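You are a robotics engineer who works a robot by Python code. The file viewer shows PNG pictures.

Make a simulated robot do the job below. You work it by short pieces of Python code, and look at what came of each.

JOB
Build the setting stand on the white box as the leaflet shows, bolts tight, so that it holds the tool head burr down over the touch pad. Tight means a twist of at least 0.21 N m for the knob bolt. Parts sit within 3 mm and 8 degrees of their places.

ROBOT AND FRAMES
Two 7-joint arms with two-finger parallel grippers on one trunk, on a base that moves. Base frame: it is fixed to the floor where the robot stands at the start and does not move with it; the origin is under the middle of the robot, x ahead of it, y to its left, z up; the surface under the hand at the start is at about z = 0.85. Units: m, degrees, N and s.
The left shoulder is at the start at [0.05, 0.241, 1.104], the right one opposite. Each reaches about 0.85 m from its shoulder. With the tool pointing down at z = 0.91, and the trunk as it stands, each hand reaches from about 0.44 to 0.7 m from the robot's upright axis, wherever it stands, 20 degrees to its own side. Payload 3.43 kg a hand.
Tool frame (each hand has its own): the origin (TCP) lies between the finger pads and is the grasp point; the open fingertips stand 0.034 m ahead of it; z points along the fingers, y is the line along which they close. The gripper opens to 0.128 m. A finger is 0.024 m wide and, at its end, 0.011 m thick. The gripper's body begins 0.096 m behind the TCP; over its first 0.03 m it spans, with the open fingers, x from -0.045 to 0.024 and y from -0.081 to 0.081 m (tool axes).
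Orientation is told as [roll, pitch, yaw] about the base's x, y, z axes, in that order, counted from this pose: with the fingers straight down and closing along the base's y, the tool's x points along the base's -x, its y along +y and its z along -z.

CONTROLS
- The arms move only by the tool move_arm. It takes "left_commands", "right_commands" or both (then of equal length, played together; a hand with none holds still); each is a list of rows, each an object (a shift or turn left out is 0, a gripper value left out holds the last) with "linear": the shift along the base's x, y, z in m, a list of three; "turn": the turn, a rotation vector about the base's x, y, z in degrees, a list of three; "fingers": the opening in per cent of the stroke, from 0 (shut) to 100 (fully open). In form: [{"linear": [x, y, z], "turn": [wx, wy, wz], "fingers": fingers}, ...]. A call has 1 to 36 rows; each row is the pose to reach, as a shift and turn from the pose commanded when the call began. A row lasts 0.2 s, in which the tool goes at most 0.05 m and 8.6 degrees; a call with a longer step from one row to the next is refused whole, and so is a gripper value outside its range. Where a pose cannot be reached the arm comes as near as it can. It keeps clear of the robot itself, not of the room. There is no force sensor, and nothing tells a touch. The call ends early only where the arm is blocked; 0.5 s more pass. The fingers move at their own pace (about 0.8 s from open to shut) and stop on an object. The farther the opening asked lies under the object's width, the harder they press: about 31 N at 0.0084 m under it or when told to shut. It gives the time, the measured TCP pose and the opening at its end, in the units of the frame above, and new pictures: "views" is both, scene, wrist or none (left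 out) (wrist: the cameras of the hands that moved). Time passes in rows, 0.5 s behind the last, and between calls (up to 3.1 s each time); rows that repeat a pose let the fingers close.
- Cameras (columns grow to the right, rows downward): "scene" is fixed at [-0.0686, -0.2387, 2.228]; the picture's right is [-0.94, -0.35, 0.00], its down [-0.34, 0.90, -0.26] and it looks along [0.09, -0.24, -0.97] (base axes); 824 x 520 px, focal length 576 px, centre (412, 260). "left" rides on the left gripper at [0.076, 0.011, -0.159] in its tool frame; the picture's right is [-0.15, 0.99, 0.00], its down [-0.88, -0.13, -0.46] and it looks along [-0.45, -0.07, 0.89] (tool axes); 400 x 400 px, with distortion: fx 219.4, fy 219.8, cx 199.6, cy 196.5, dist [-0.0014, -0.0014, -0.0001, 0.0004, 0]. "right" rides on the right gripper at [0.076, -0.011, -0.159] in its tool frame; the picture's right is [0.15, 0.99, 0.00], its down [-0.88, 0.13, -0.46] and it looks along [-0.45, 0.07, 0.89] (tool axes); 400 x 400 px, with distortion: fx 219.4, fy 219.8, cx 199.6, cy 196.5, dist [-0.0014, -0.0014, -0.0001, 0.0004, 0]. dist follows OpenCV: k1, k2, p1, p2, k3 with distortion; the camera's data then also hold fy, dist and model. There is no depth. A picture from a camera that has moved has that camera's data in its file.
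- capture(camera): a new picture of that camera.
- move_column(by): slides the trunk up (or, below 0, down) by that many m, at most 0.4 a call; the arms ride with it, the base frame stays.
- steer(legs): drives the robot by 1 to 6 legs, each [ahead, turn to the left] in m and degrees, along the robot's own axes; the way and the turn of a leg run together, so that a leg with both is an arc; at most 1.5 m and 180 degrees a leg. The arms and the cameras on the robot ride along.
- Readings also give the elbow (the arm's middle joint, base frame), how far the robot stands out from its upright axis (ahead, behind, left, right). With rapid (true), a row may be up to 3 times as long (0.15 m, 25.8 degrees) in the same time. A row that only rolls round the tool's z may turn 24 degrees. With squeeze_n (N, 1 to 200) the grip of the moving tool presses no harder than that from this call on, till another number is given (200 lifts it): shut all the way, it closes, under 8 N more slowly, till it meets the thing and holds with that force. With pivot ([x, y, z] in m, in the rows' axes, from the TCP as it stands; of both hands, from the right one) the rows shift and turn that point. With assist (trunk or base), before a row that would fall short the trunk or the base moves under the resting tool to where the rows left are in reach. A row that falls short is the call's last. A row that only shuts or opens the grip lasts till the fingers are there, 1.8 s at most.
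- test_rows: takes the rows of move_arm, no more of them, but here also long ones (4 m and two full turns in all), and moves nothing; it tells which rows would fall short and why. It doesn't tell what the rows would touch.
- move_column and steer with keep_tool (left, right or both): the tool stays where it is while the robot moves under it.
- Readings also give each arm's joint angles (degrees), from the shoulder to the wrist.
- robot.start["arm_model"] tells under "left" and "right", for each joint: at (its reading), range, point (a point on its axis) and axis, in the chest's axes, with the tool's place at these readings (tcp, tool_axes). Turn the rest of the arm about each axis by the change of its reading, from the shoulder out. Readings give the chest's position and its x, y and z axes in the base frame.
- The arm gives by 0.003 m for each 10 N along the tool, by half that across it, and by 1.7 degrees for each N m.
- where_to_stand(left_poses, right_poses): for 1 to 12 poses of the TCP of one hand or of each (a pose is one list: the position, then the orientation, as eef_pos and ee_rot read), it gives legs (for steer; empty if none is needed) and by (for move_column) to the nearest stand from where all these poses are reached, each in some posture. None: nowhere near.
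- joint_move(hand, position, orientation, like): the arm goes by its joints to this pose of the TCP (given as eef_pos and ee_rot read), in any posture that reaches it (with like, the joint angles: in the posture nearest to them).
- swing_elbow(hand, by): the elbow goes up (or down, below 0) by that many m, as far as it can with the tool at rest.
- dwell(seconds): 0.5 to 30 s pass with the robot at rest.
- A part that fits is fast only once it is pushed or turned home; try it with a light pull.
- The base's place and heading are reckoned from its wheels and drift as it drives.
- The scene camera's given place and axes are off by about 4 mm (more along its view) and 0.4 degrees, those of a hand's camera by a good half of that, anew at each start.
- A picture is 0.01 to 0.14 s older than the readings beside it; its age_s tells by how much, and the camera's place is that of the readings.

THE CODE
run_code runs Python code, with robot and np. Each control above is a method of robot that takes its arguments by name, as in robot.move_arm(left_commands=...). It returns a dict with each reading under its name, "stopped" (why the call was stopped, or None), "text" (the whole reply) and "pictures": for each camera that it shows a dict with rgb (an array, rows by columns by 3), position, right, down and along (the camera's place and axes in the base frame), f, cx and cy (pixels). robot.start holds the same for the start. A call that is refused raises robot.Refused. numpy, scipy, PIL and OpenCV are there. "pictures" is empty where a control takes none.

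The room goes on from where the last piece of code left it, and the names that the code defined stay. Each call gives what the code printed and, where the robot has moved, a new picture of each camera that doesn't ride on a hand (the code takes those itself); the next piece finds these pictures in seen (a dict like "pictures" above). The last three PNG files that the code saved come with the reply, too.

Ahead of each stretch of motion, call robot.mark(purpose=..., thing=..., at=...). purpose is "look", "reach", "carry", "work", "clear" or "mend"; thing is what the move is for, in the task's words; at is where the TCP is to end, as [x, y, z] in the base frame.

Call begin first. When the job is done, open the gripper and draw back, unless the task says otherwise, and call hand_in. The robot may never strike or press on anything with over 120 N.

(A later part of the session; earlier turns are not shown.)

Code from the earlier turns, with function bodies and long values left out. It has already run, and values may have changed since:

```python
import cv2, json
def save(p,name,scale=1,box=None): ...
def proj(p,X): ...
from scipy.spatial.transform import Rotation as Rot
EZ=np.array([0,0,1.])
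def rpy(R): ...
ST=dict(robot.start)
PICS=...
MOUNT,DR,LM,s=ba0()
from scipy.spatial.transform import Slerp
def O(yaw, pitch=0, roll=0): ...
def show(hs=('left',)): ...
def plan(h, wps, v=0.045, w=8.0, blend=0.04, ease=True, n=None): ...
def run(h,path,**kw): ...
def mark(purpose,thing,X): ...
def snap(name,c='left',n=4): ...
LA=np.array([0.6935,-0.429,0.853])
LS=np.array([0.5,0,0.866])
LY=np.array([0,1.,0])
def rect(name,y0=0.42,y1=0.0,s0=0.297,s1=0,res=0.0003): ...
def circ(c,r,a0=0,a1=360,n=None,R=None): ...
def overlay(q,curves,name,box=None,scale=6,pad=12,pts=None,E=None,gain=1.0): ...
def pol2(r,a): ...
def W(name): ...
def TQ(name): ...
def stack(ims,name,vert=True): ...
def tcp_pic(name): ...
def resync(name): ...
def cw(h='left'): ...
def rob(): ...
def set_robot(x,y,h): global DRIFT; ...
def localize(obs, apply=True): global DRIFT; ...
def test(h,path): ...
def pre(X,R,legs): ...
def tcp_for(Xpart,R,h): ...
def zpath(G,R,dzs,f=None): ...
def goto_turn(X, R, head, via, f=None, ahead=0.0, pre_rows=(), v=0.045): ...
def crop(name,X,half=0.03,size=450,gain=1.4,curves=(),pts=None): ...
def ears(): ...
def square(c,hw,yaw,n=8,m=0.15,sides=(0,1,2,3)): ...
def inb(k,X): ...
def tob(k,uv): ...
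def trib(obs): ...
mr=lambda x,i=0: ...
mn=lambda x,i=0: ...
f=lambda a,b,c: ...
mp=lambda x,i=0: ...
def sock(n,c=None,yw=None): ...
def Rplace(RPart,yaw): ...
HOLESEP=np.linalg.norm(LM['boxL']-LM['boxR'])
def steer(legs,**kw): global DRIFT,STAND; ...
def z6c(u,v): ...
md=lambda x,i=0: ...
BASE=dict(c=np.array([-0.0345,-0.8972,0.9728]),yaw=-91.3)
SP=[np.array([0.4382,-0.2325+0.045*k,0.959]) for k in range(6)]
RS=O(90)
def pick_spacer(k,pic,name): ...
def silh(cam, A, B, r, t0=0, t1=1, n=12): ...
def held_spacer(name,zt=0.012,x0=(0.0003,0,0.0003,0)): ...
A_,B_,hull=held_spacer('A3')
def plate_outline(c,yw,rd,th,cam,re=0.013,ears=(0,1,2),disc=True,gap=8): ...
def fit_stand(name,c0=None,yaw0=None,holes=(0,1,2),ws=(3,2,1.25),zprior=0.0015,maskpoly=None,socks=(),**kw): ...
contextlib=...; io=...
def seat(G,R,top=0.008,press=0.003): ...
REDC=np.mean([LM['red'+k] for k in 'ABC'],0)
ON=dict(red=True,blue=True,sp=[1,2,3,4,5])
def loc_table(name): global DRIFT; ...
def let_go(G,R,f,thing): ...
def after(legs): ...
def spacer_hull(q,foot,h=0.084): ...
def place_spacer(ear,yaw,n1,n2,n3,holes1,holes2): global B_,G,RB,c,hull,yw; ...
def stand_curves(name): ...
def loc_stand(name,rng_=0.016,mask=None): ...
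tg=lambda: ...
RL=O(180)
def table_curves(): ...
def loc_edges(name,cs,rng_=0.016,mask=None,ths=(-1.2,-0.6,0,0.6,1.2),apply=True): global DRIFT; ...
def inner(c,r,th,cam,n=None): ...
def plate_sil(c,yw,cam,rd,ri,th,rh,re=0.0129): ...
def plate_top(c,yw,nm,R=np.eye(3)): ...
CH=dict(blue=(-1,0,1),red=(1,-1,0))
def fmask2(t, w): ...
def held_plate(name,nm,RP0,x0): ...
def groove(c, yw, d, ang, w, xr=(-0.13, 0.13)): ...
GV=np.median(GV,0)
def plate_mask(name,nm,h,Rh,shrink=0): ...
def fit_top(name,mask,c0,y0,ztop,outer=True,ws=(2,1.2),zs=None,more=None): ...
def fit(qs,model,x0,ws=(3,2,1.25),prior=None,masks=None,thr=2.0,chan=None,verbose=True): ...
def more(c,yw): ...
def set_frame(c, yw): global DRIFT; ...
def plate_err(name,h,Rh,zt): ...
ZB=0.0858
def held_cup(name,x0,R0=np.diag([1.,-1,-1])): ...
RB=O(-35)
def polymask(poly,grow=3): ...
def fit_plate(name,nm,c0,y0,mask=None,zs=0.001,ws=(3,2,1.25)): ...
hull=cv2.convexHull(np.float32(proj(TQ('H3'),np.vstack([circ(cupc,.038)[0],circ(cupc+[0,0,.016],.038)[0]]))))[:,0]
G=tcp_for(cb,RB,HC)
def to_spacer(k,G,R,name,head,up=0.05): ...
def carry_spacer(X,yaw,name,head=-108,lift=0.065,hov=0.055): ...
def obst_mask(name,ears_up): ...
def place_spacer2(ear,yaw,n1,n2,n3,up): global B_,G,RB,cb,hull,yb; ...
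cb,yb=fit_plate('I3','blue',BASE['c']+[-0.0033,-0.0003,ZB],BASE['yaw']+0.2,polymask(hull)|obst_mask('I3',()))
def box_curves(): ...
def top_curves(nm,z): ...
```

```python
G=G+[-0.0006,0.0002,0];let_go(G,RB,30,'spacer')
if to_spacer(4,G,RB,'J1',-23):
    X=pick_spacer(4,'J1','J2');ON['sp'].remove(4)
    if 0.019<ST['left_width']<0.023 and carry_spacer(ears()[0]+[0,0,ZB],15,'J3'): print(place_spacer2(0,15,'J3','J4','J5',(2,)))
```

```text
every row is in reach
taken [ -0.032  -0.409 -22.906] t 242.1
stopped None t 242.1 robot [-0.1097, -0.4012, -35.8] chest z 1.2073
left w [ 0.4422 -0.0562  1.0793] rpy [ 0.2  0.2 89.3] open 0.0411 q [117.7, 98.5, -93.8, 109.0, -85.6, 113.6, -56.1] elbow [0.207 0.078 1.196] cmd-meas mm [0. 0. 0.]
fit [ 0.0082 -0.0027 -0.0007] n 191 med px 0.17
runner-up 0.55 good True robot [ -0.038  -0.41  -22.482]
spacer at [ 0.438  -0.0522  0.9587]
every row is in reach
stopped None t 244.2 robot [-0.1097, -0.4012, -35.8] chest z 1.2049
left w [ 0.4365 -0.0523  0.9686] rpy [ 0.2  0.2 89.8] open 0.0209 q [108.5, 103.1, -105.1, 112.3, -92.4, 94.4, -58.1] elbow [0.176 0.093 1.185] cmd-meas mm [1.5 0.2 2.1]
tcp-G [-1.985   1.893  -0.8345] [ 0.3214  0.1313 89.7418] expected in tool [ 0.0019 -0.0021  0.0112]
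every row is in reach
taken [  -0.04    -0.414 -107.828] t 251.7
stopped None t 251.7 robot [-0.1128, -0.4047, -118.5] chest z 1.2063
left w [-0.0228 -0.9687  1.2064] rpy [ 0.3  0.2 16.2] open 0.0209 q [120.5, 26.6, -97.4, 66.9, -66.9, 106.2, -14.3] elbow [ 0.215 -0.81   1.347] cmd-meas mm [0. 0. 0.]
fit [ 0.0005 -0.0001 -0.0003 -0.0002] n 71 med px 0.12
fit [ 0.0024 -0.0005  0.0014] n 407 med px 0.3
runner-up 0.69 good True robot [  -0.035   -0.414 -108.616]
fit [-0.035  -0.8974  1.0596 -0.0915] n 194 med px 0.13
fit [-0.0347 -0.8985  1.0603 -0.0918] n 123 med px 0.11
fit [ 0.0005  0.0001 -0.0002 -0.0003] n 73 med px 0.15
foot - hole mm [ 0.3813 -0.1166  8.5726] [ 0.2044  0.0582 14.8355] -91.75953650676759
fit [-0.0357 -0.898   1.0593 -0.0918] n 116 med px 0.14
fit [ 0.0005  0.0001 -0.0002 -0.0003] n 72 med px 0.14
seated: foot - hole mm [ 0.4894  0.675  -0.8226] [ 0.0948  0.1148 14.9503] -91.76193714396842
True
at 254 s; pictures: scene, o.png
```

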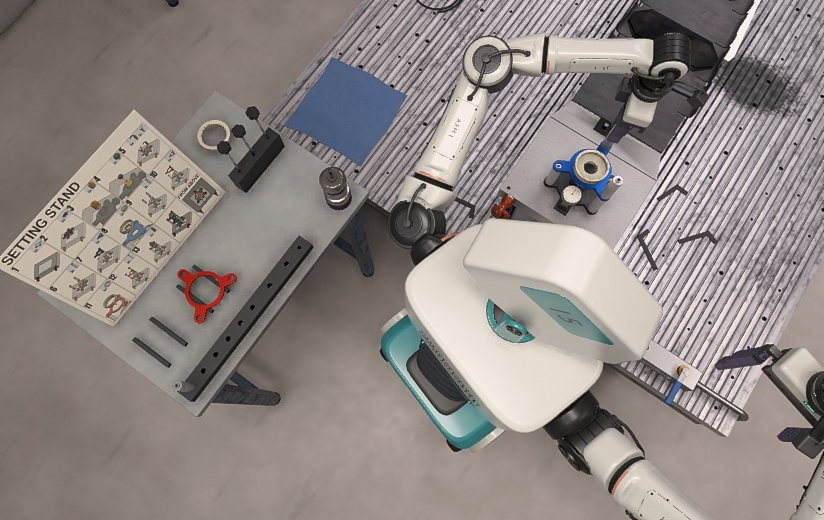

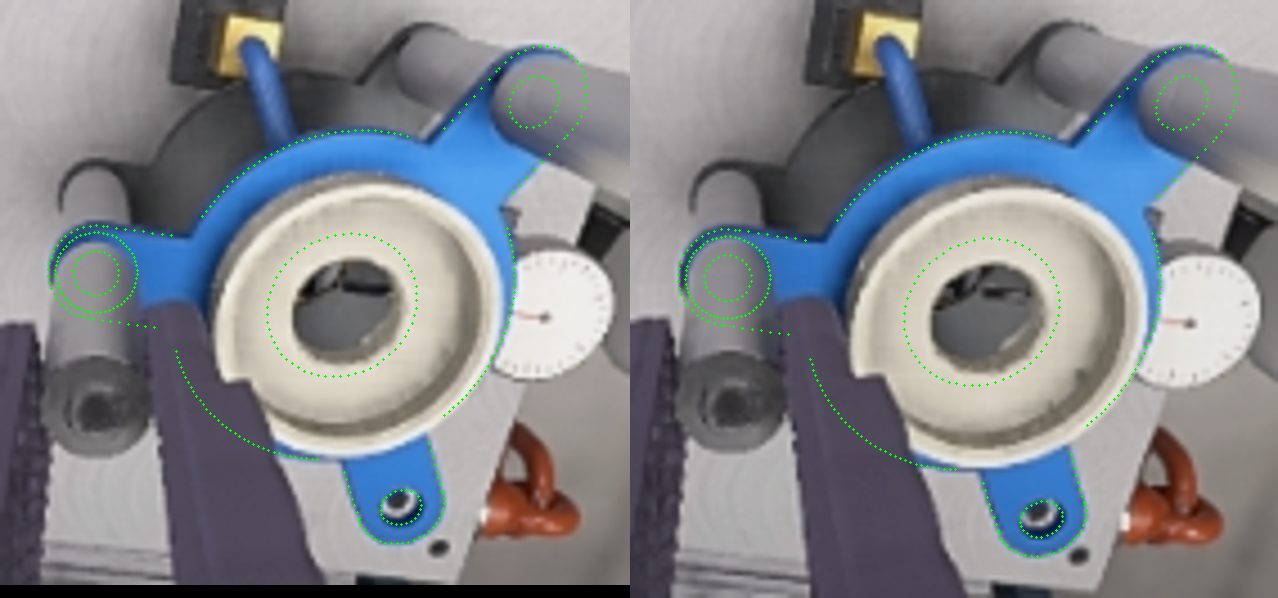

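```python
G=G+[-0.0002,-0.0004,0];let_go(G,RB,30,'spacer')
if to_spacer(5,G,RB,'M1',-20):
    X=pick_spacer(5,'M1','M2');ON['sp'].remove(5)
    if 0.019<ST['left_width']<0.023 and carry_spacer(ears()[1]+[0,0,ZB],15,'M3'): print(place_spacer2(1,15,'M3','M4','M5',(0,2)))
```

```text
every row is in reach
taken [ -0.034  -0.416 -21.516] t 262.1
stopped None t 262.1 robot [-0.1125, -0.4076, -34.1] chest z 1.2072
left w [ 0.4565 -0.0311  1.0793] rpy [-0.3  0.3 87.6] open 0.0414 q [124.0, 96.6, -100.5, 103.1, -88.1, 113.3, -63.5] elbow [0.203 0.084 1.195] cmd-meas mm [0. 0. 0.]
fit [ 0.0112 -0.0101 -0.0021] n 178 med px 0.16
runner-up 0.55 good True robot [ -0.037  -0.417 -20.327]
spacer at [ 0.4381 -0.0074  0.9587]
every row is in reach
stopped None t 264.0 robot [-0.1125, -0.4076, -34.1] chest z 1.2061
left w [ 0.4378 -0.0089  0.9699] rpy [ 0.   0.2 89.9] open 0.0212 q [115.2, 103.5, -109.9, 106.6, -94.0, 96.1, -65.9] elbow [0.157 0.097 1.177] cmd-meas mm [0.3 1.5 0.8]
tcp-G [-0.1722 -1.4565 -0.4352] [ 0.0506  0.17   89.7626] expected in tool [-0.0015 -0.0002  0.0116]
every row is in reach
taken [  -0.039   -0.415 -106.602] t 271.2
stopped None t 271.2 robot [-0.1138, -0.4054, -117.7] chest z 1.2082
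left w [ 0.0425 -0.8584  1.2055] rpy [ 0.1  0.2 17.6] open 0.0211 q [128.1, 43.2, -96.1, 99.1, -58.9, 105.0, 2.7] elbow [ 0.319 -0.769  1.355] cmd-meas mm [0. 0. 0.]
fit [-0.0005  0.0005 -0.001  -0.0003] n 67 med px 0.16
fit [ 0.0048 -0.0008  0.0012] n 374 med px 0.3
runner-up 0.57 good True robot [  -0.039   -0.413 -107.291]
fit [-0.0346 -0.8972  1.0596 -0.0914] n 192 med px 0.11
fit [-0.0348 -0.8964  1.059  -0.0913] n 141 med px 0.06
fit [-0.0007  0.0001 -0.0009 -0.0004] n 67 med px 0.17
foot - hole mm [-0.9039  0.4664  8.6722] [ 0.1085  0.0555 14.8603] -91.32143211705352
fit [-0.0343 -0.8966  1.0592 -0.0912] n 140 med px 0.07
fit [-0.0006 -0.0001 -0.001  -0.0003] n 66 med px 0.17
seated: foot - hole mm [ 0.2694 -0.1921  0.3572] [ 0.0014  0.0882 14.9488] -91.23991430503276
True
at 274 s; pictures: scene, o.png
```

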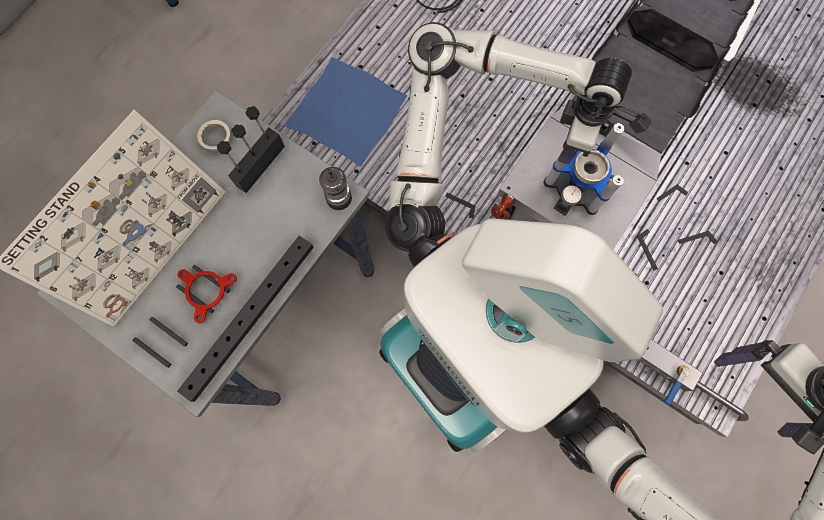

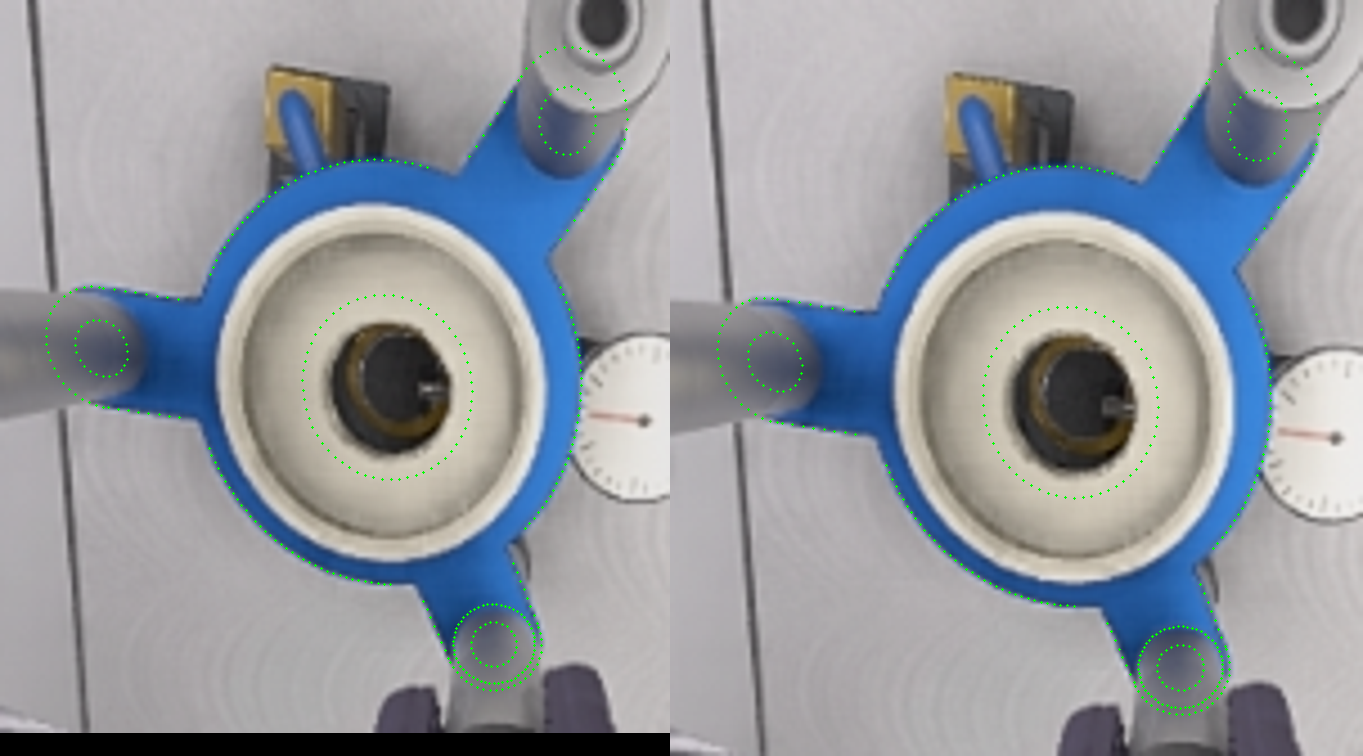

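```python
for k in ['M3','M5']:
    with contextlib.redirect_stdout(io.StringIO()): cc,yy=fit_plate(k,'blue',cb,yb,polymask(hull)|obst_mask(k,(0,2)))
    for j in (0,2):
        X=cc+pol2(.068,yy+120*j)+[0,0,.08]
        x=fit(W(k),lambda x,i:[circ(X+[x[0],x[1],0],x[2],n=50),circ(X+[x[0],x[1],.003],x[3],n=30)+(1,)],[0,0,.011,.0036],ws=(2,1.2),verbose=False);print(k,j,x*1e3,fit.n)
let_go(G,RB,30,'spacer')
GL=REDC+[0.005,0,0.0215];mark('reach','red plate',GL)
ok=goto_turn(GL*[1,1,0]+[0,0,1.075],RL,-35,[(G+[0,0,0.05],RB),(G+[0.12,0.0,0.03],O(45))],f=86)
show();snap('Q1');good=loc_edges('Q1',table_curves(),rng_=0.02)
xb=fit(W('Q1'),lambda x,i:plate_top(np.array([x[0],x[1],0.8705]),x[2]*1000,'red'),[0.5628,-0.199,0],chan=CH['red'],thr=8)
overlay(W('Q1'),plate_top(np.array([xb[0],xb[1],0.8705]),xb[2]*1000,'red'),'o.png',box=(0,0,400,260),scale=2.5)
```

```text
M3 0 [-0.1871 -0.1234 10.5032  3.6392] 80
M3 2 [-0.0524 -0.3542 10.9187  3.5896] 64
M5 0 [-0.4556  0.0093 10.5155  3.7071] 80
M5 2 [ 0.0447 -0.3407 10.4776  3.5928] 64
every row is in reach
taken [ -0.036  -0.413 -35.464] t 281.4
stopped None t 281.4 robot [-0.1109, -0.406, -48.1] chest z 1.2073
left w [ 0.5746 -0.2112  1.0764] rpy [ -0.2  -0.1 179.2] open 0.11 q [122.8, 84.1, -107.0, 94.1, -85.6, 105.4, 44.5] elbow [ 0.356 -0.018  1.231] cmd-meas mm [0. 0. 0.]
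fit [ 0.0023 -0.0006 -0.0004] n 212 med px 0.16
runner-up 0.56 good True robot [ -0.037  -0.415 -35.241]
fit [ 0.5631 -0.1991 -0.    ] n 360 med px 0.09
at 281 s; pictures: scene, o.png
```

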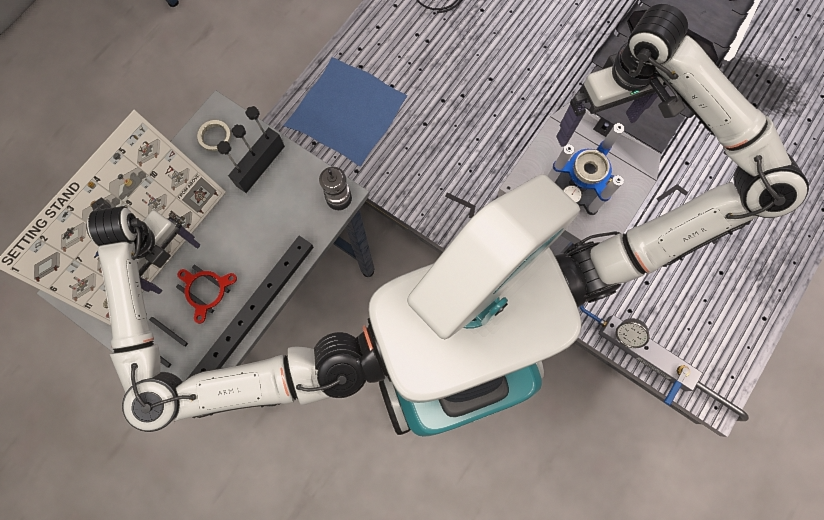

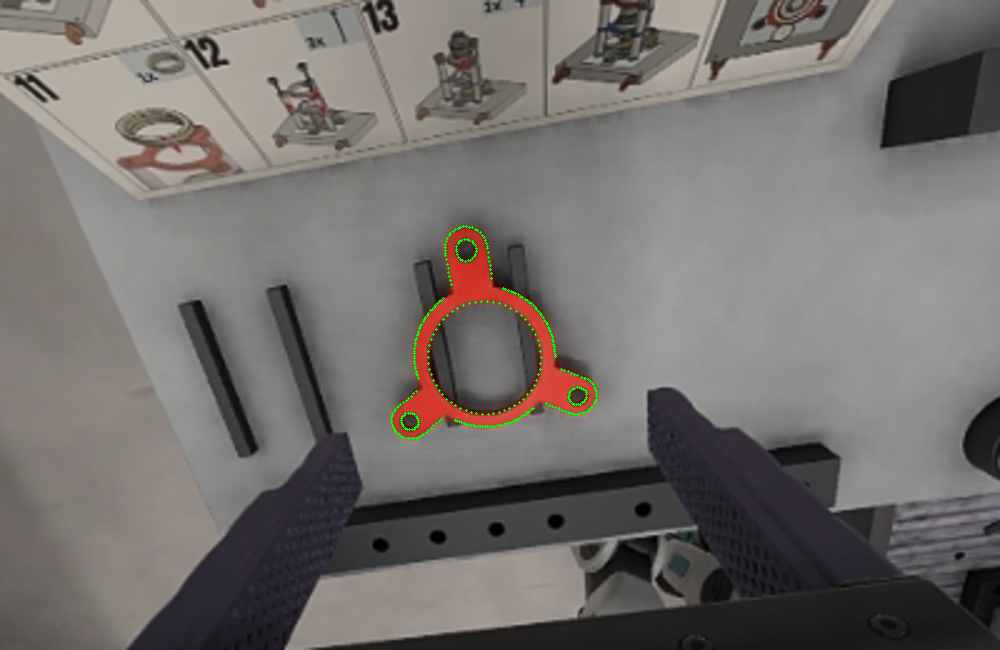

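```python
def down_grip(G,R,f=None,v=0.04,via=(),near=None,**kw):
    G=np.array(G,float);path=plan('left',list(via)+[(G+[0,0,0.02],R,f)],v=v,ease=False)
    path+=zpath(G,R,[0.007,0.0])+zpath(G,R,[0.0],near)+zpath(G,R,[0.0],0)
    return test('left',path) and run('left',path,**kw)
resync('Q1');GL=np.array([xb[0]+0.005,xb[1],0.8925])
down_grip(GL,RL,via=[(GL+[0,0,0.08],RL)],near=77);show();snap('Q2');Tp,Rp_=tcp_pic('Q2');print((Tp-GL)*1e3,rpy(Rp_))
HR,RR_=held_plate('Q2','red',Rp_.T,[-0.005,0,0.022]);a=overlay(TQ('Q2'),held_plate.curves,None,scale=4,pad=12,gain=1.2);a.save('o.png')
assert fit.res<0.25 and fit.n>150 and 0.09<ST['left_width']<0.096
ZRD=ZB+0.086;RB=O(88.7)
P0,R_=cw();mark('carry','red plate',tcp_for(BASE['c']+[0,0,ZRD],RB,HR))
H=tcp_for(BASE['c']+[0,0,ZRD+0.045],RB,HR)
ok=goto_turn(H,RB,-108,[(P0+[0,0,0.14],R_),(P0+[-0.03,-0.12,0.27],None)],v=0.042);show();snap('Q3');ON['red']=False
HR3,RR3=held_plate('Q3','red',RR_,HR)
stack([a,overlay(W('Q3'),[],None,box=(0,0,400,260),scale=2.5)],'o.png',vert=False)
```

```text
every row is in reach
stopped None t 284.6 robot [-0.1109, -0.406, -48.0] chest z 1.2073
left w [ 0.5685 -0.1991  0.892 ] rpy [  -0.2   -0.2 -179.9] open 0.0933 q [101.6, 86.9, -116.7, 96.3, -91.1, 75.2, 44.3] elbow [ 0.346 -0.013  1.203] cmd-meas mm [-0.4  0.   0.5]
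[ 0.9617  1.2522 -1.8506] [ -0.113   -0.1701 179.9828]
fit [-0.0057  0.      0.0219 -0.0004 -0.0011 -0.0001] n 245 med px 0.17
Q2 in tool mm [-5.6692  0.0192 21.9208] deg [-0.2418 -0.6515 -0.0622]
every row is in reach
taken [  -0.039   -0.416 -107.587] t 291.7
stopped None t 291.7 robot [-0.1132, -0.4071, -118.2] chest z 1.2072
left w [-0.031  -0.9033  1.2108] rpy [ 0.  -0.1 89.3] open 0.0933 q [124.1, 30.3, -96.2, 82.6, -61.9, 104.6, 71.5] elbow [ 0.239 -0.799  1.364] cmd-meas mm [0. 0. 0.]
fit [-0.0057  0.0001  0.0223  0.0002 -0.001  -0.    ] n 245 med px 0.11
Q3 in tool mm [-5.6958  0.0554 22.2794] deg [ 0.1356 -0.5989 -0.0116]
at 292 s; pictures: scene, o.png
```

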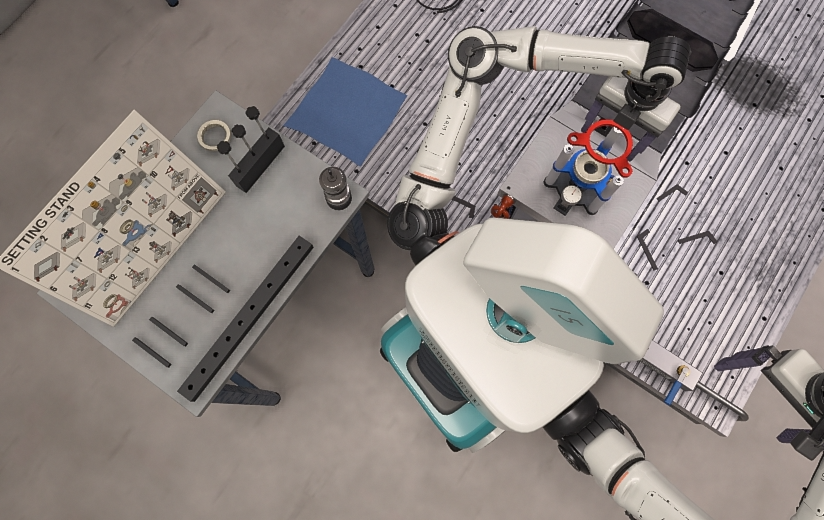

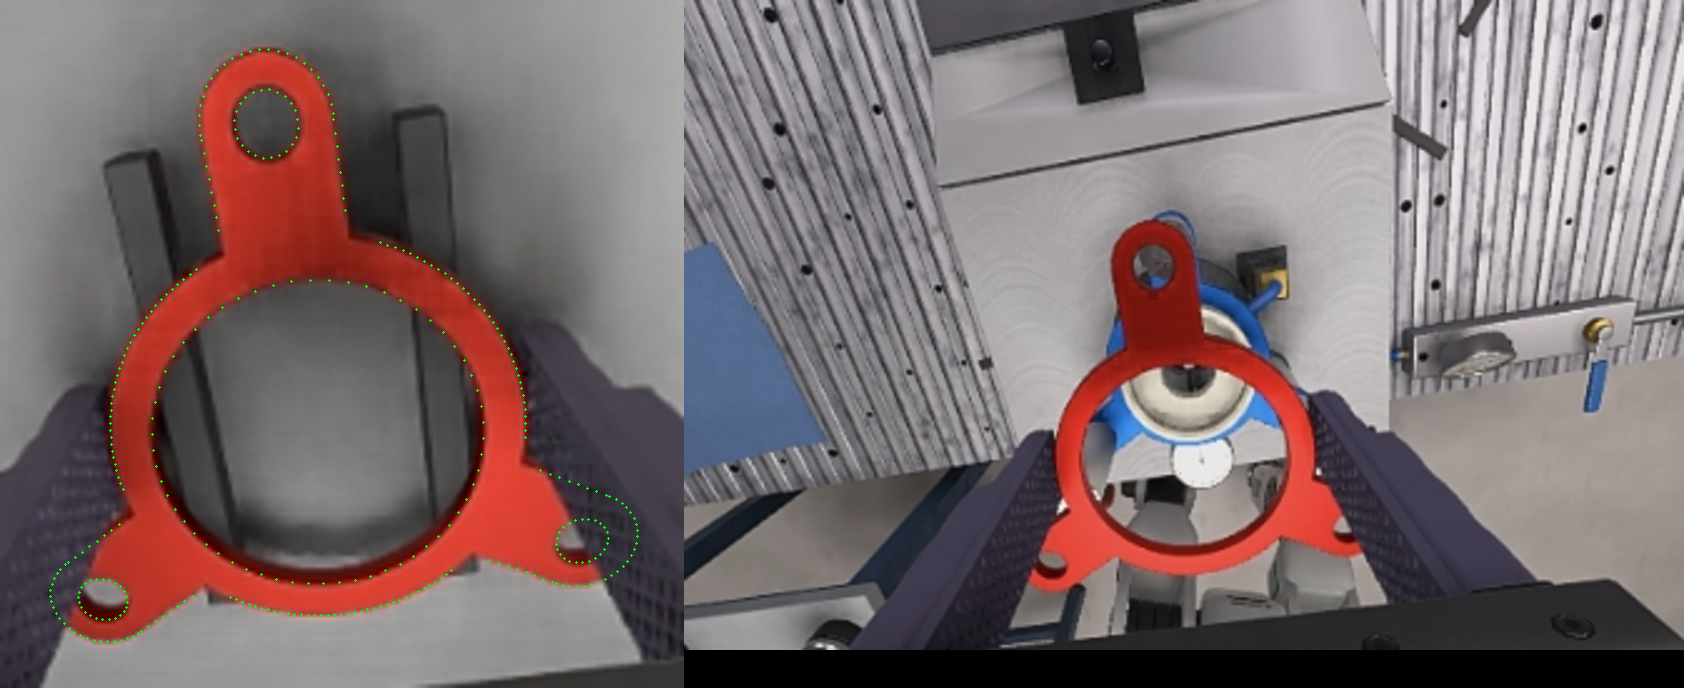

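```python
def more(c,yw):
    cs=plate_top(c+[0,0,ZB],yw,'blue');cs.pop(12)
    return square(sock('noz',c,yw)+[0,0,.03],.008,yw)+cs[:12]+[circ(c+[0,0,ZB+.016],.037,n=60)]
mk=plate_mask('Q3','red',HR3,RR3)
cs=top_curves('blue',ZB)+[circ(BASE['c']+[0,0,ZB+.016],.037,n=60)]+square(sock('noz')+[0,0,.03],.008,BASE['yaw'])
assert loc_edges('Q3',cs,mask=np.array([[0,399],[1,399],[0,398]]))
CUR='Q3';c,yw=fit_top('Q3',mk,BASE['c'],BASE['yaw'],ZB+0.08,zs=0.0007,more=more)
a=overlay(W('Q3'),fit_top.curves,None,box=(140,50,280,200),scale=5,gain=1.3);a.save('o.png')
assert fit.res<0.35
c,yw=set_frame(c,yw);resync('Q3')
RRu=Rot.from_rotvec(np.radians([0,-0.65,0])).as_matrix()@Rot.from_euler('z',np.degrees(np.arctan2(RR3[1,0],RR3[0,0])),degrees=True).as_matrix()@np.diag([1.,-1,-1])
RB=Rplace(RRu,yw);G=tcp_for(c+[0,0,ZRD],RB,HR3)
run('left',plan('left',[(G+[0,0,0.028],RB),(G+[0,0,0.008],RB)],v=0.016,blend=0.01));snap('Q4')
HR4,RR4=held_plate('Q4','red',RR3,HR3);mk=plate_mask('Q4','red',HR4,RR4)
CUR='Q4';c,yw=fit_top('Q4',mk,c,yw,ZB+0.08,outer=False,zs=0.0007,more=more);plate_err('Q4',HR4,RRu,ZRD)
b=overlay(W('Q4'),fit_top.curves,None,box=(140,50,280,200),scale=6,gain=1.3);stack([a,b],'o.png',vert=False)
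```

```text
fit [ 0.0028 -0.0016  0.0009] n 319 med px 0.32
runner-up 0.76 good True robot [  -0.037   -0.415 -108.125]
fit [-0.0347 -0.8973  0.9743 -0.0913 -0.     -0.    ] n 342 med px 0.17
fit [-0.0057  0.      0.0224  0.0001 -0.0002  0.    ] n 245 med px 0.12
Q4 in tool mm [-5.7047  0.0054 22.3902] deg [ 0.0725 -0.1055  0.0268]
fit [-0.034  -0.8968  0.974  -0.0912  0.      0.    ] n 294 med px 0.14
ear 0 hole - spacer mm [-0.5   0.04  8.19]
ear 1 hole - spacer mm [-0.55  0.07  8.15]
ear 2 hole - spacer mm [-0.55  0.02  8.35]
at 293 s; pictures: scene, o.png
```

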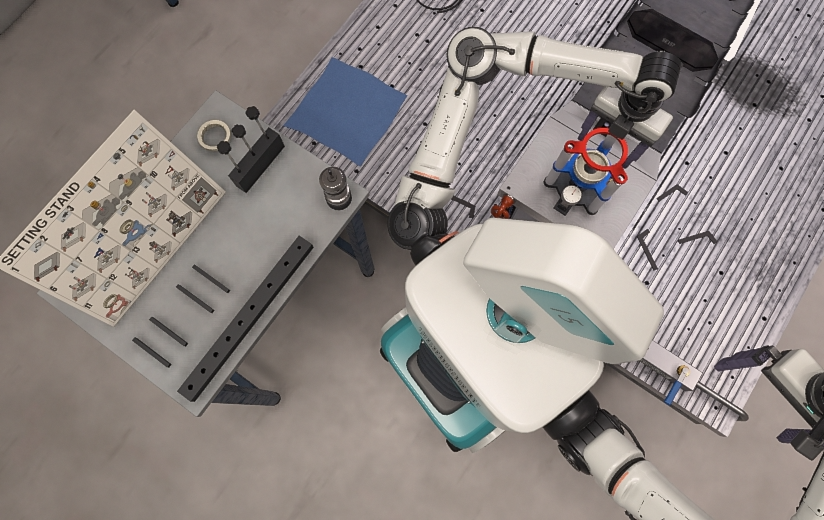

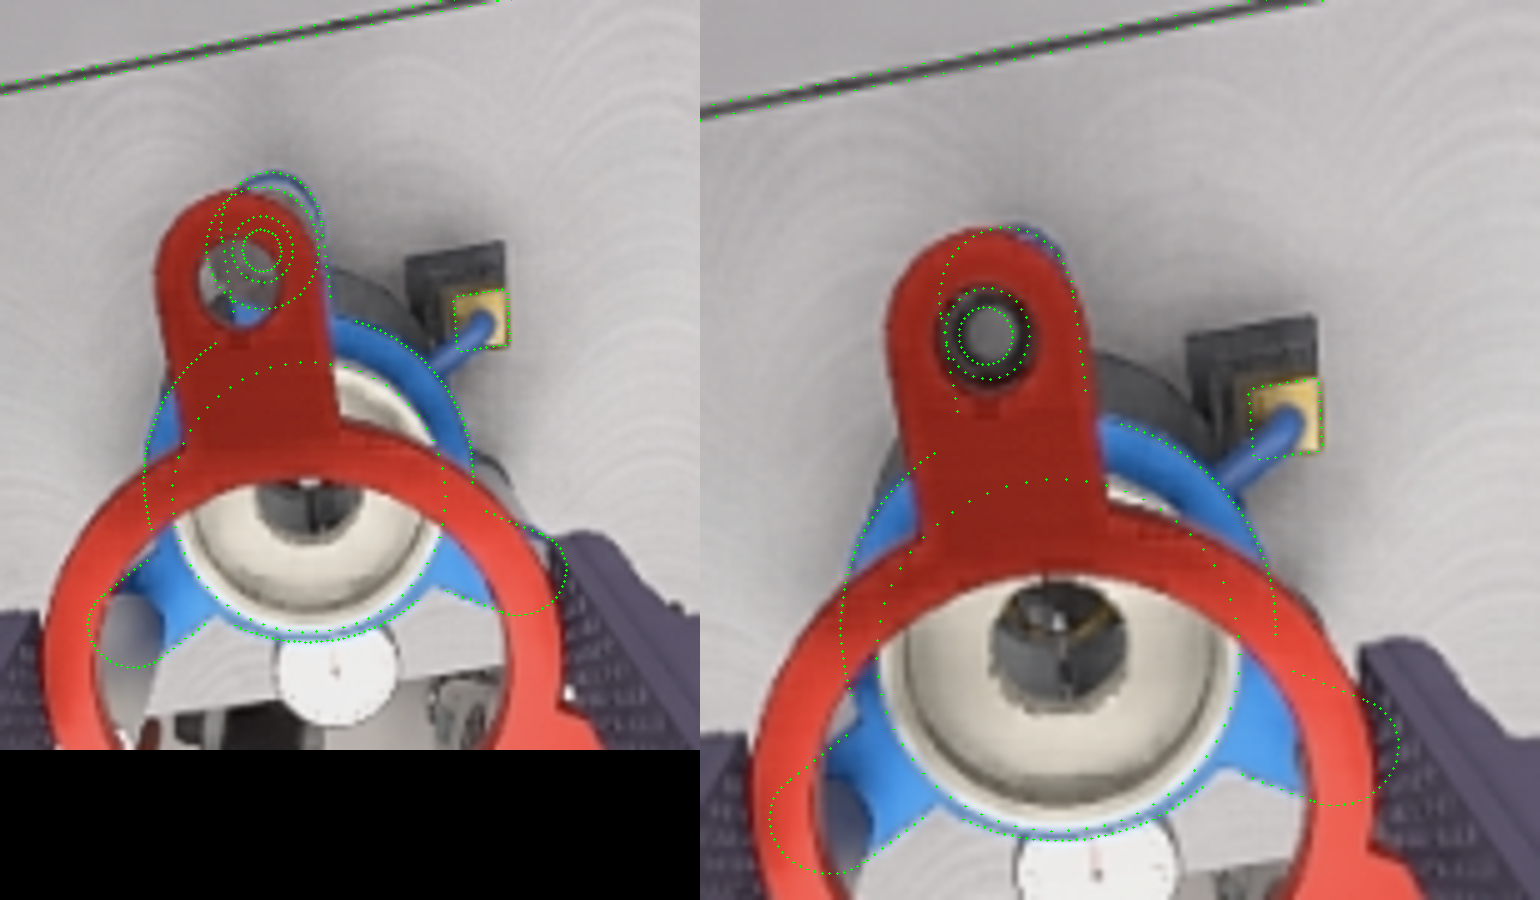

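```python
resync('Q4');RB=Rplace(RRu,yw);G=tcp_for(c+[0,0,ZRD],RB,HR4);mark('work','red plate',G)
seat(G,RB,0.0065,0.004);snap('Q5');HR5,RR5=held_plate('Q5','red',RR4,HR4);mk=plate_mask('Q5','red',HR5,RR5)
CUR='Q5';c,yw=fit_top('Q5',mk,c,yw,ZB+0.08,outer=False,zs=0.0007,more=more);plate_err('Q5',HR5,RRu,ZRD)
show();print(cw(),G,c,yw)
```

```text
fit [-0.0056  0.      0.0224 -0.0001 -0.0014 -0.    ] n 245 med px 0.11
Q5 in tool mm [-5.6124  0.0284 22.3935] deg [-0.072  -0.7828 -0.0062]
fit [-0.034  -0.8976  0.9748 -0.0912 -0.     -0.    ] n 304 med px 0.16
ear 0 hole - spacer mm [ 0.24  0.26 -0.97]
ear 1 hole - spacer mm [ 0.2   0.29 -0.77]
ear 2 hole - spacer mm [ 0.2   0.24 -1.13]
stopped None t 294.2 robot [-0.1132, -0.4071, -118.2] chest z 1.2074
left w [-0.0344 -0.9026  1.1675] rpy [-0.2  0.7 88.7] open 0.0933 q [120.6, 32.2, -97.5, 88.4, -65.0, 99.7, 73.6] elbow [ 0.242 -0.808  1.348] cmd-meas mm [ 0.4  0.3 -3.3]
(array([-0.0341, -0.9022,  1.1642]), array([[-0.0221, -0.9998, -0.0003],
       [-0.9997,  0.0221, -0.0113],
       [ 0.0113,  0.    , -0.9999]])) [-0.0341 -0.9022  1.1682] [-0.034  -0.8976  0.9748] -91.16768167754624
at 294 s; pictures: scene
```

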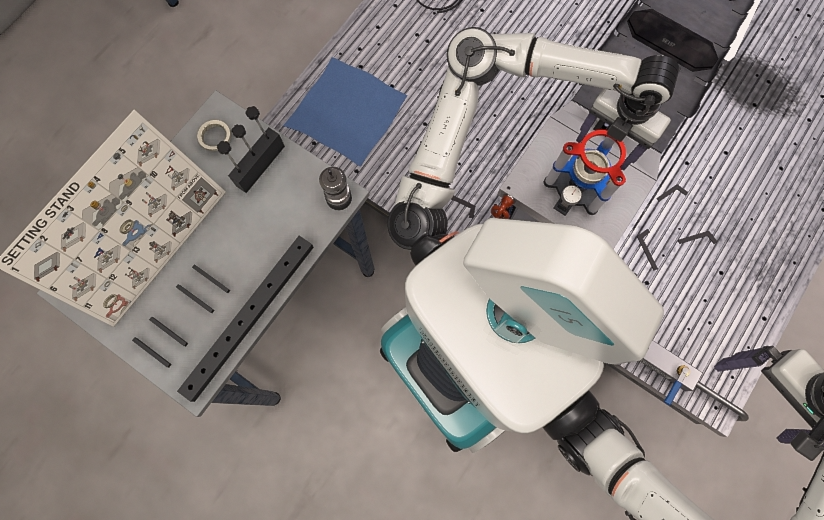

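```python
import inspect
from PIL import Image
Image.fromarray(PICS['Q5']['rgb']).resize((1000,1000),Image.LANCZOS).save('a.png')
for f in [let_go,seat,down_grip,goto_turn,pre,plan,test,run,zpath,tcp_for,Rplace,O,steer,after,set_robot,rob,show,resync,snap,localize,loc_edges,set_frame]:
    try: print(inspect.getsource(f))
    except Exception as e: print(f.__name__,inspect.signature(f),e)
```

```text
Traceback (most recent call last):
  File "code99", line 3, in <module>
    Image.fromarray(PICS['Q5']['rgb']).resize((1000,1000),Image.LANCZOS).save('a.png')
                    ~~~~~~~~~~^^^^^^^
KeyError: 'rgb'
at 294 s; pictures: none, as the robot has not moved
```

```python
import inspect
save(W('Q5'),'a.png',2.5)
```

```text
at 294 s; pictures: a.png
```

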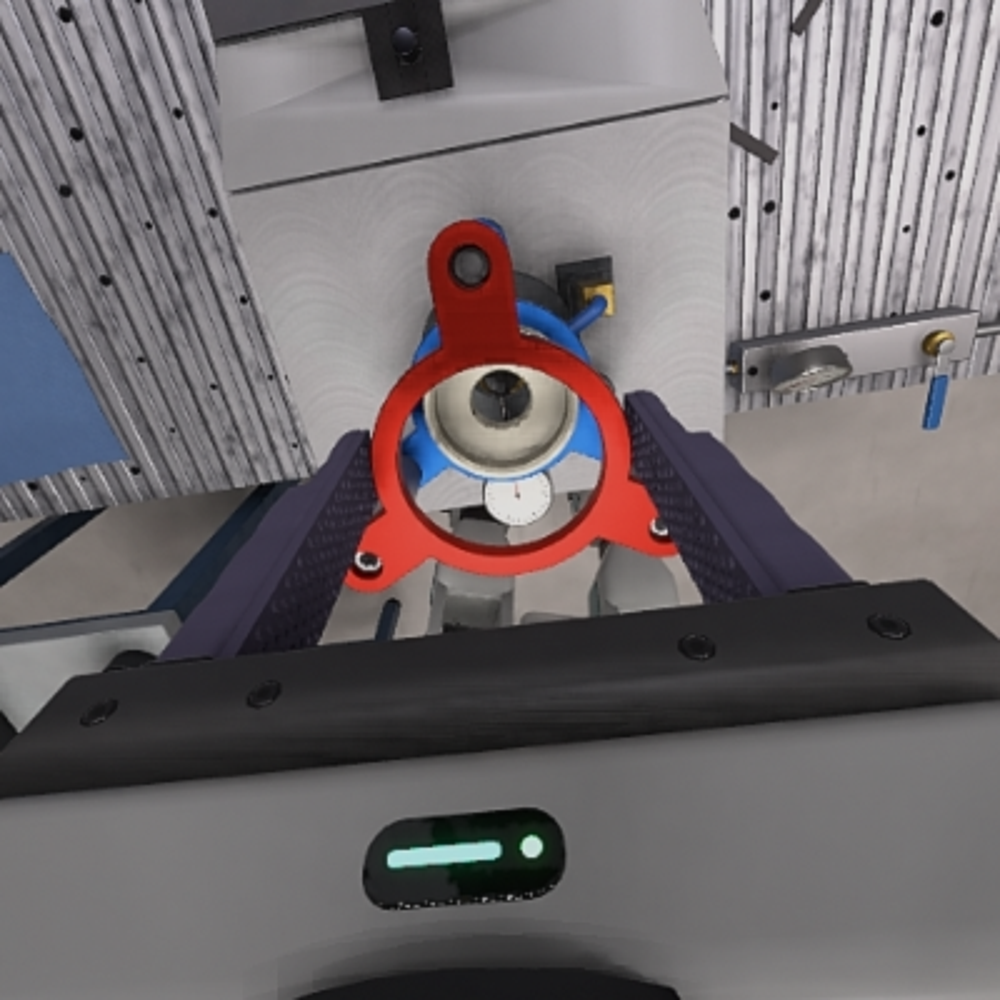

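```python
print(LA,LY,LS)
for nm,fn in (('Q1','a.png'),('K3','b.png'),('G1','c.png')):
    Image.fromarray(rect(nm)).save(fn)
```

```text
[ 0.6935 -0.429   0.853 ] [0. 1. 0.] [0.5   0.    0.866]
at 294 s; pictures: a.png, b.png, c.png
```

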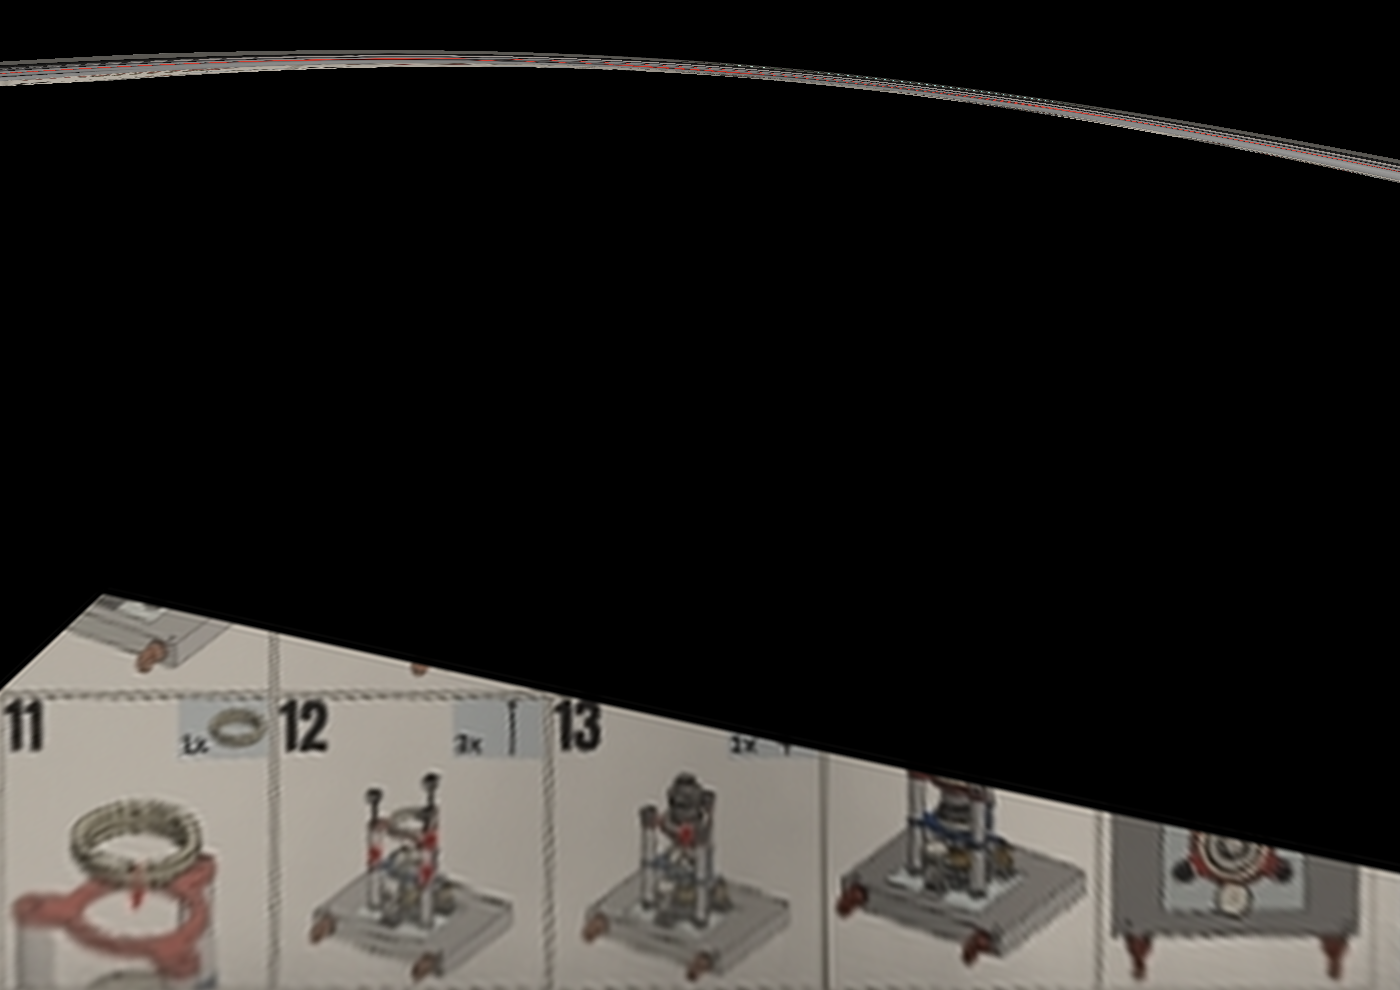

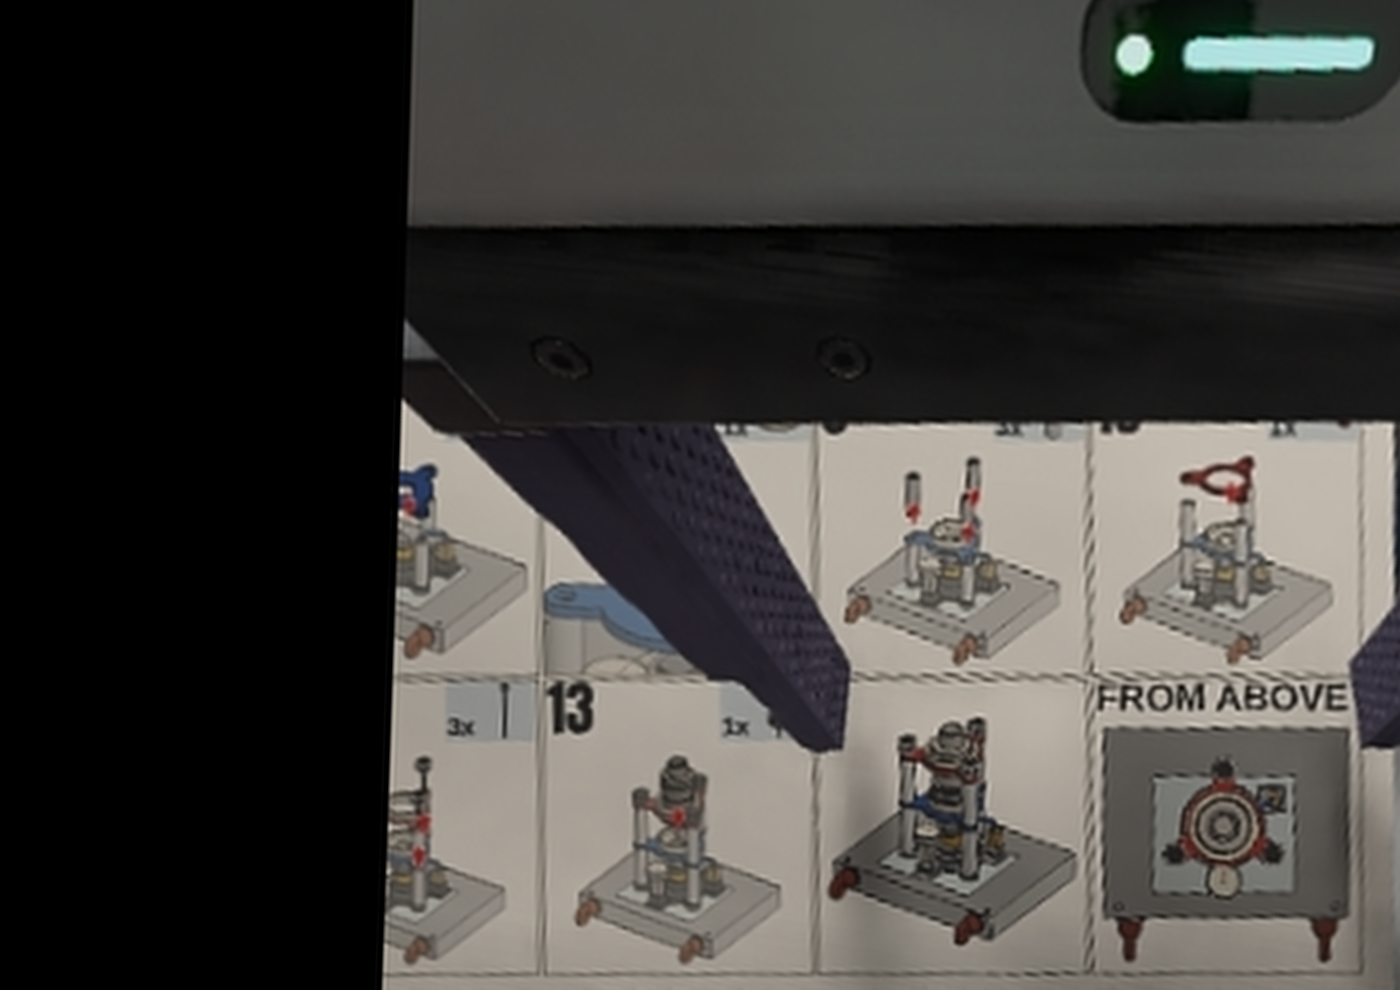

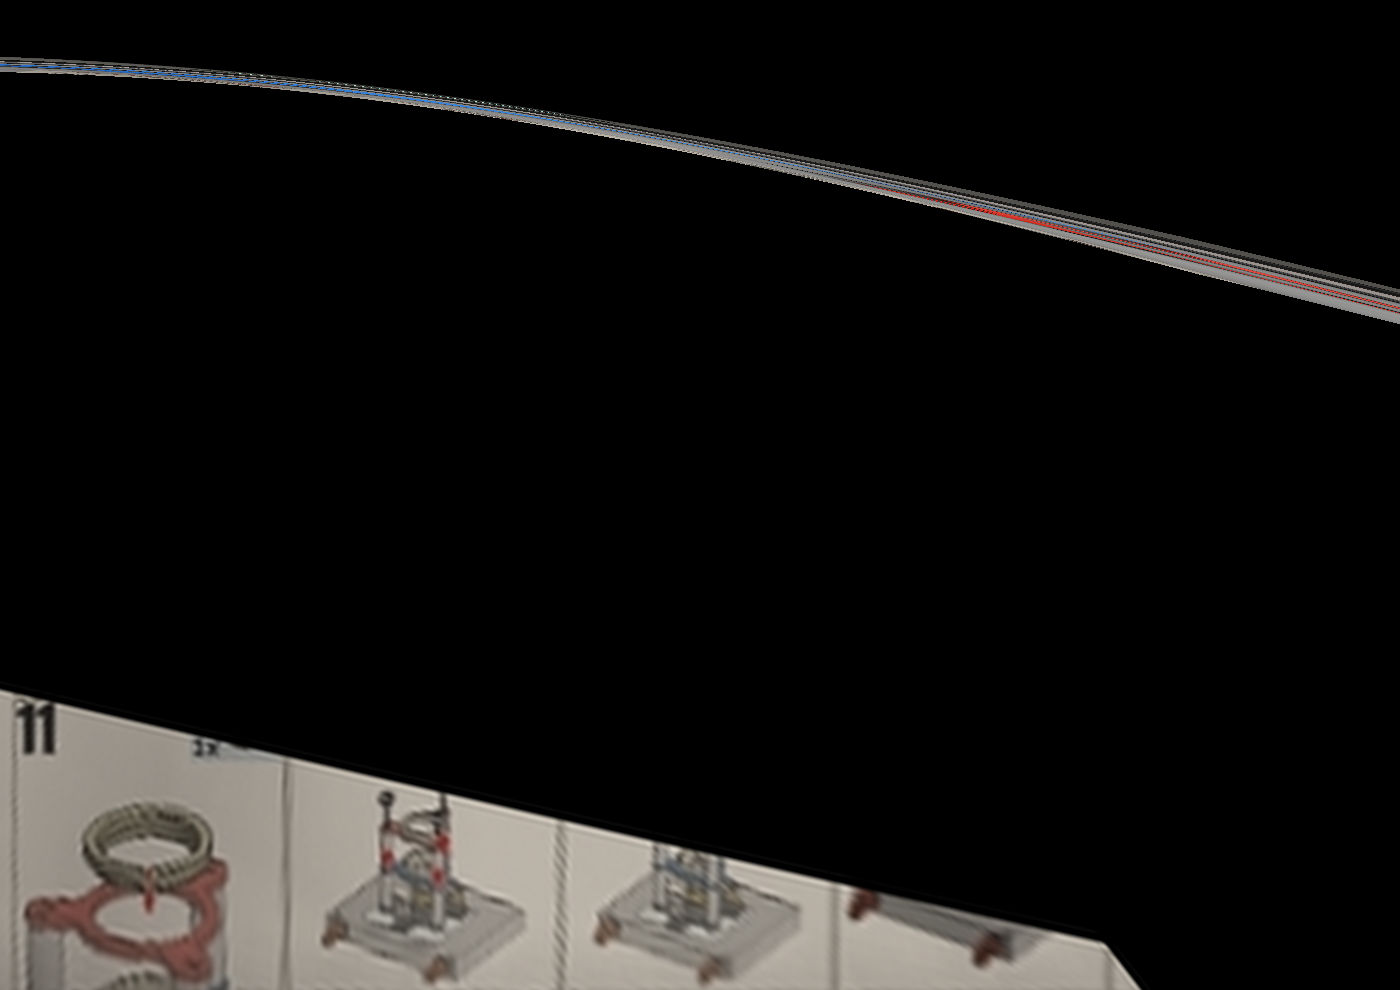

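```python
def views(X,mind=0.6,marg=15):
    out=[]
    for k in PICS:
        try:q=W(k)
        except Exception as e: continue
        d=(X-q['position'])@q['along']
        if d<0.03: continue
        u,v=proj(q,X)[0];H,Wd=q['rgb'].shape[:2]
        if marg<u<Wd-marg and marg<v<H-marg and (PICS[k]['cam']=='scene' or v<290) :
            r=q['position']-X;out.append((k,round(float(d/q['f']*1000),2),int(u),int(v),int(np.degrees(np.arcsin(r[2]/np.linalg.norm(r)))),int(np.degrees(np.arctan2(r[1],r[0])))))
    return sorted(out,key=lambda t:t[1])
for nm,X in (('ring',LM['ring']),('knob2',np.array([.6625,-.533,1.03])),('head',np.array([.446,-.578,.93]))):
    print(nm,views(X))
vs=views(LM['ring'])[:9]
ims=[crop(v[0],LM['ring'],0.06,400) for v in vs]
def grid(ims,name,n=3):
    w=max(i.width for i in ims);h=max(i.height for i in ims);o=Image.new('RGB',(w*n,h*((len(ims)+n-1)//n)))
    for k,i in enumerate(ims): o.paste(i,((k%n)*w,(k//n)*h))
    o.save(name)
grid(ims,'a.png')
grid([crop(v[0],np.array([.6625,-.533,0.96]),0.13,450) for v in views(np.array([.6625,-.533,0.96]))[:9]],'b.png')
grid([crop(v[0],np.array([.446,-.578,.93]),0.11,450) for v in views(np.array([.446,-.578,.93]))[:9]],'c.png')
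```

```text
ring [('Y2', 0.71, 227, 59, 82, 58), ('K2', 1.37, 50, 91, 32, 142), ('Y1', 1.54, 212, 72, 83, 28), ('K3', 1.58, 83, 180, 27, 145), ('H1', 2.28, 225, 244, 49, -177), ('S', 2.59, 213, 134, 57, 161), ('S2', 2.59, 213, 134, 57, 161), ('S3', 2.59, 213, 134, 57, 161), ('S1', 2.59, 213, 134, 57, 161), ('R0', 2.81, 49, 241, 40, 155), ('L1', 3.43, 272, 243, 47, 157), ('R1', 3.83, 301, 279, 37, 177)]
knob2 [('Y1', 1.31, 237, 212, 49, 8), ('H1', 1.31, 224, 239, 51, -178), ('S', 2.28, 241, 133, 58, 157), ('S2', 2.28, 241, 133, 58, 157), ('S3', 2.28, 241, 133, 58, 156), ('S1', 2.28, 241, 133, 58, 157), ('L1', 2.58, 251, 255, 46, 149)]
head [('H2', 0.44, 98, 16, 67, 50), ('I1', 0.44, 215, 282, 37, 92), ('H1', 1.28, 166, 60, 81, 51), ('R0', 1.81, 17, 107, 52, 119), ('C1', 1.85, 304, 199, 52, -146), ('Y1', 2.23, 254, 256, 38, 10), ('S', 2.41, 334, 185, 66, 144), ('S2', 2.41, 334, 185, 66, 144), ('S3', 2.41, 335, 185, 66, 144), ('S1', 2.41, 334, 185, 66, 144), ('Q4', 2.62, 39, 289, 32, -141), ('L1', 2.76, 177, 201, 61, 118), ('Q3', 2.77, 49, 277, 34, -140), ('N4', 2.85, 351, 289, 21, -154), ('R1', 2.98, 249, 229, 52, 168)]
at 294 s; pictures: a.png, b.png, c.png
```

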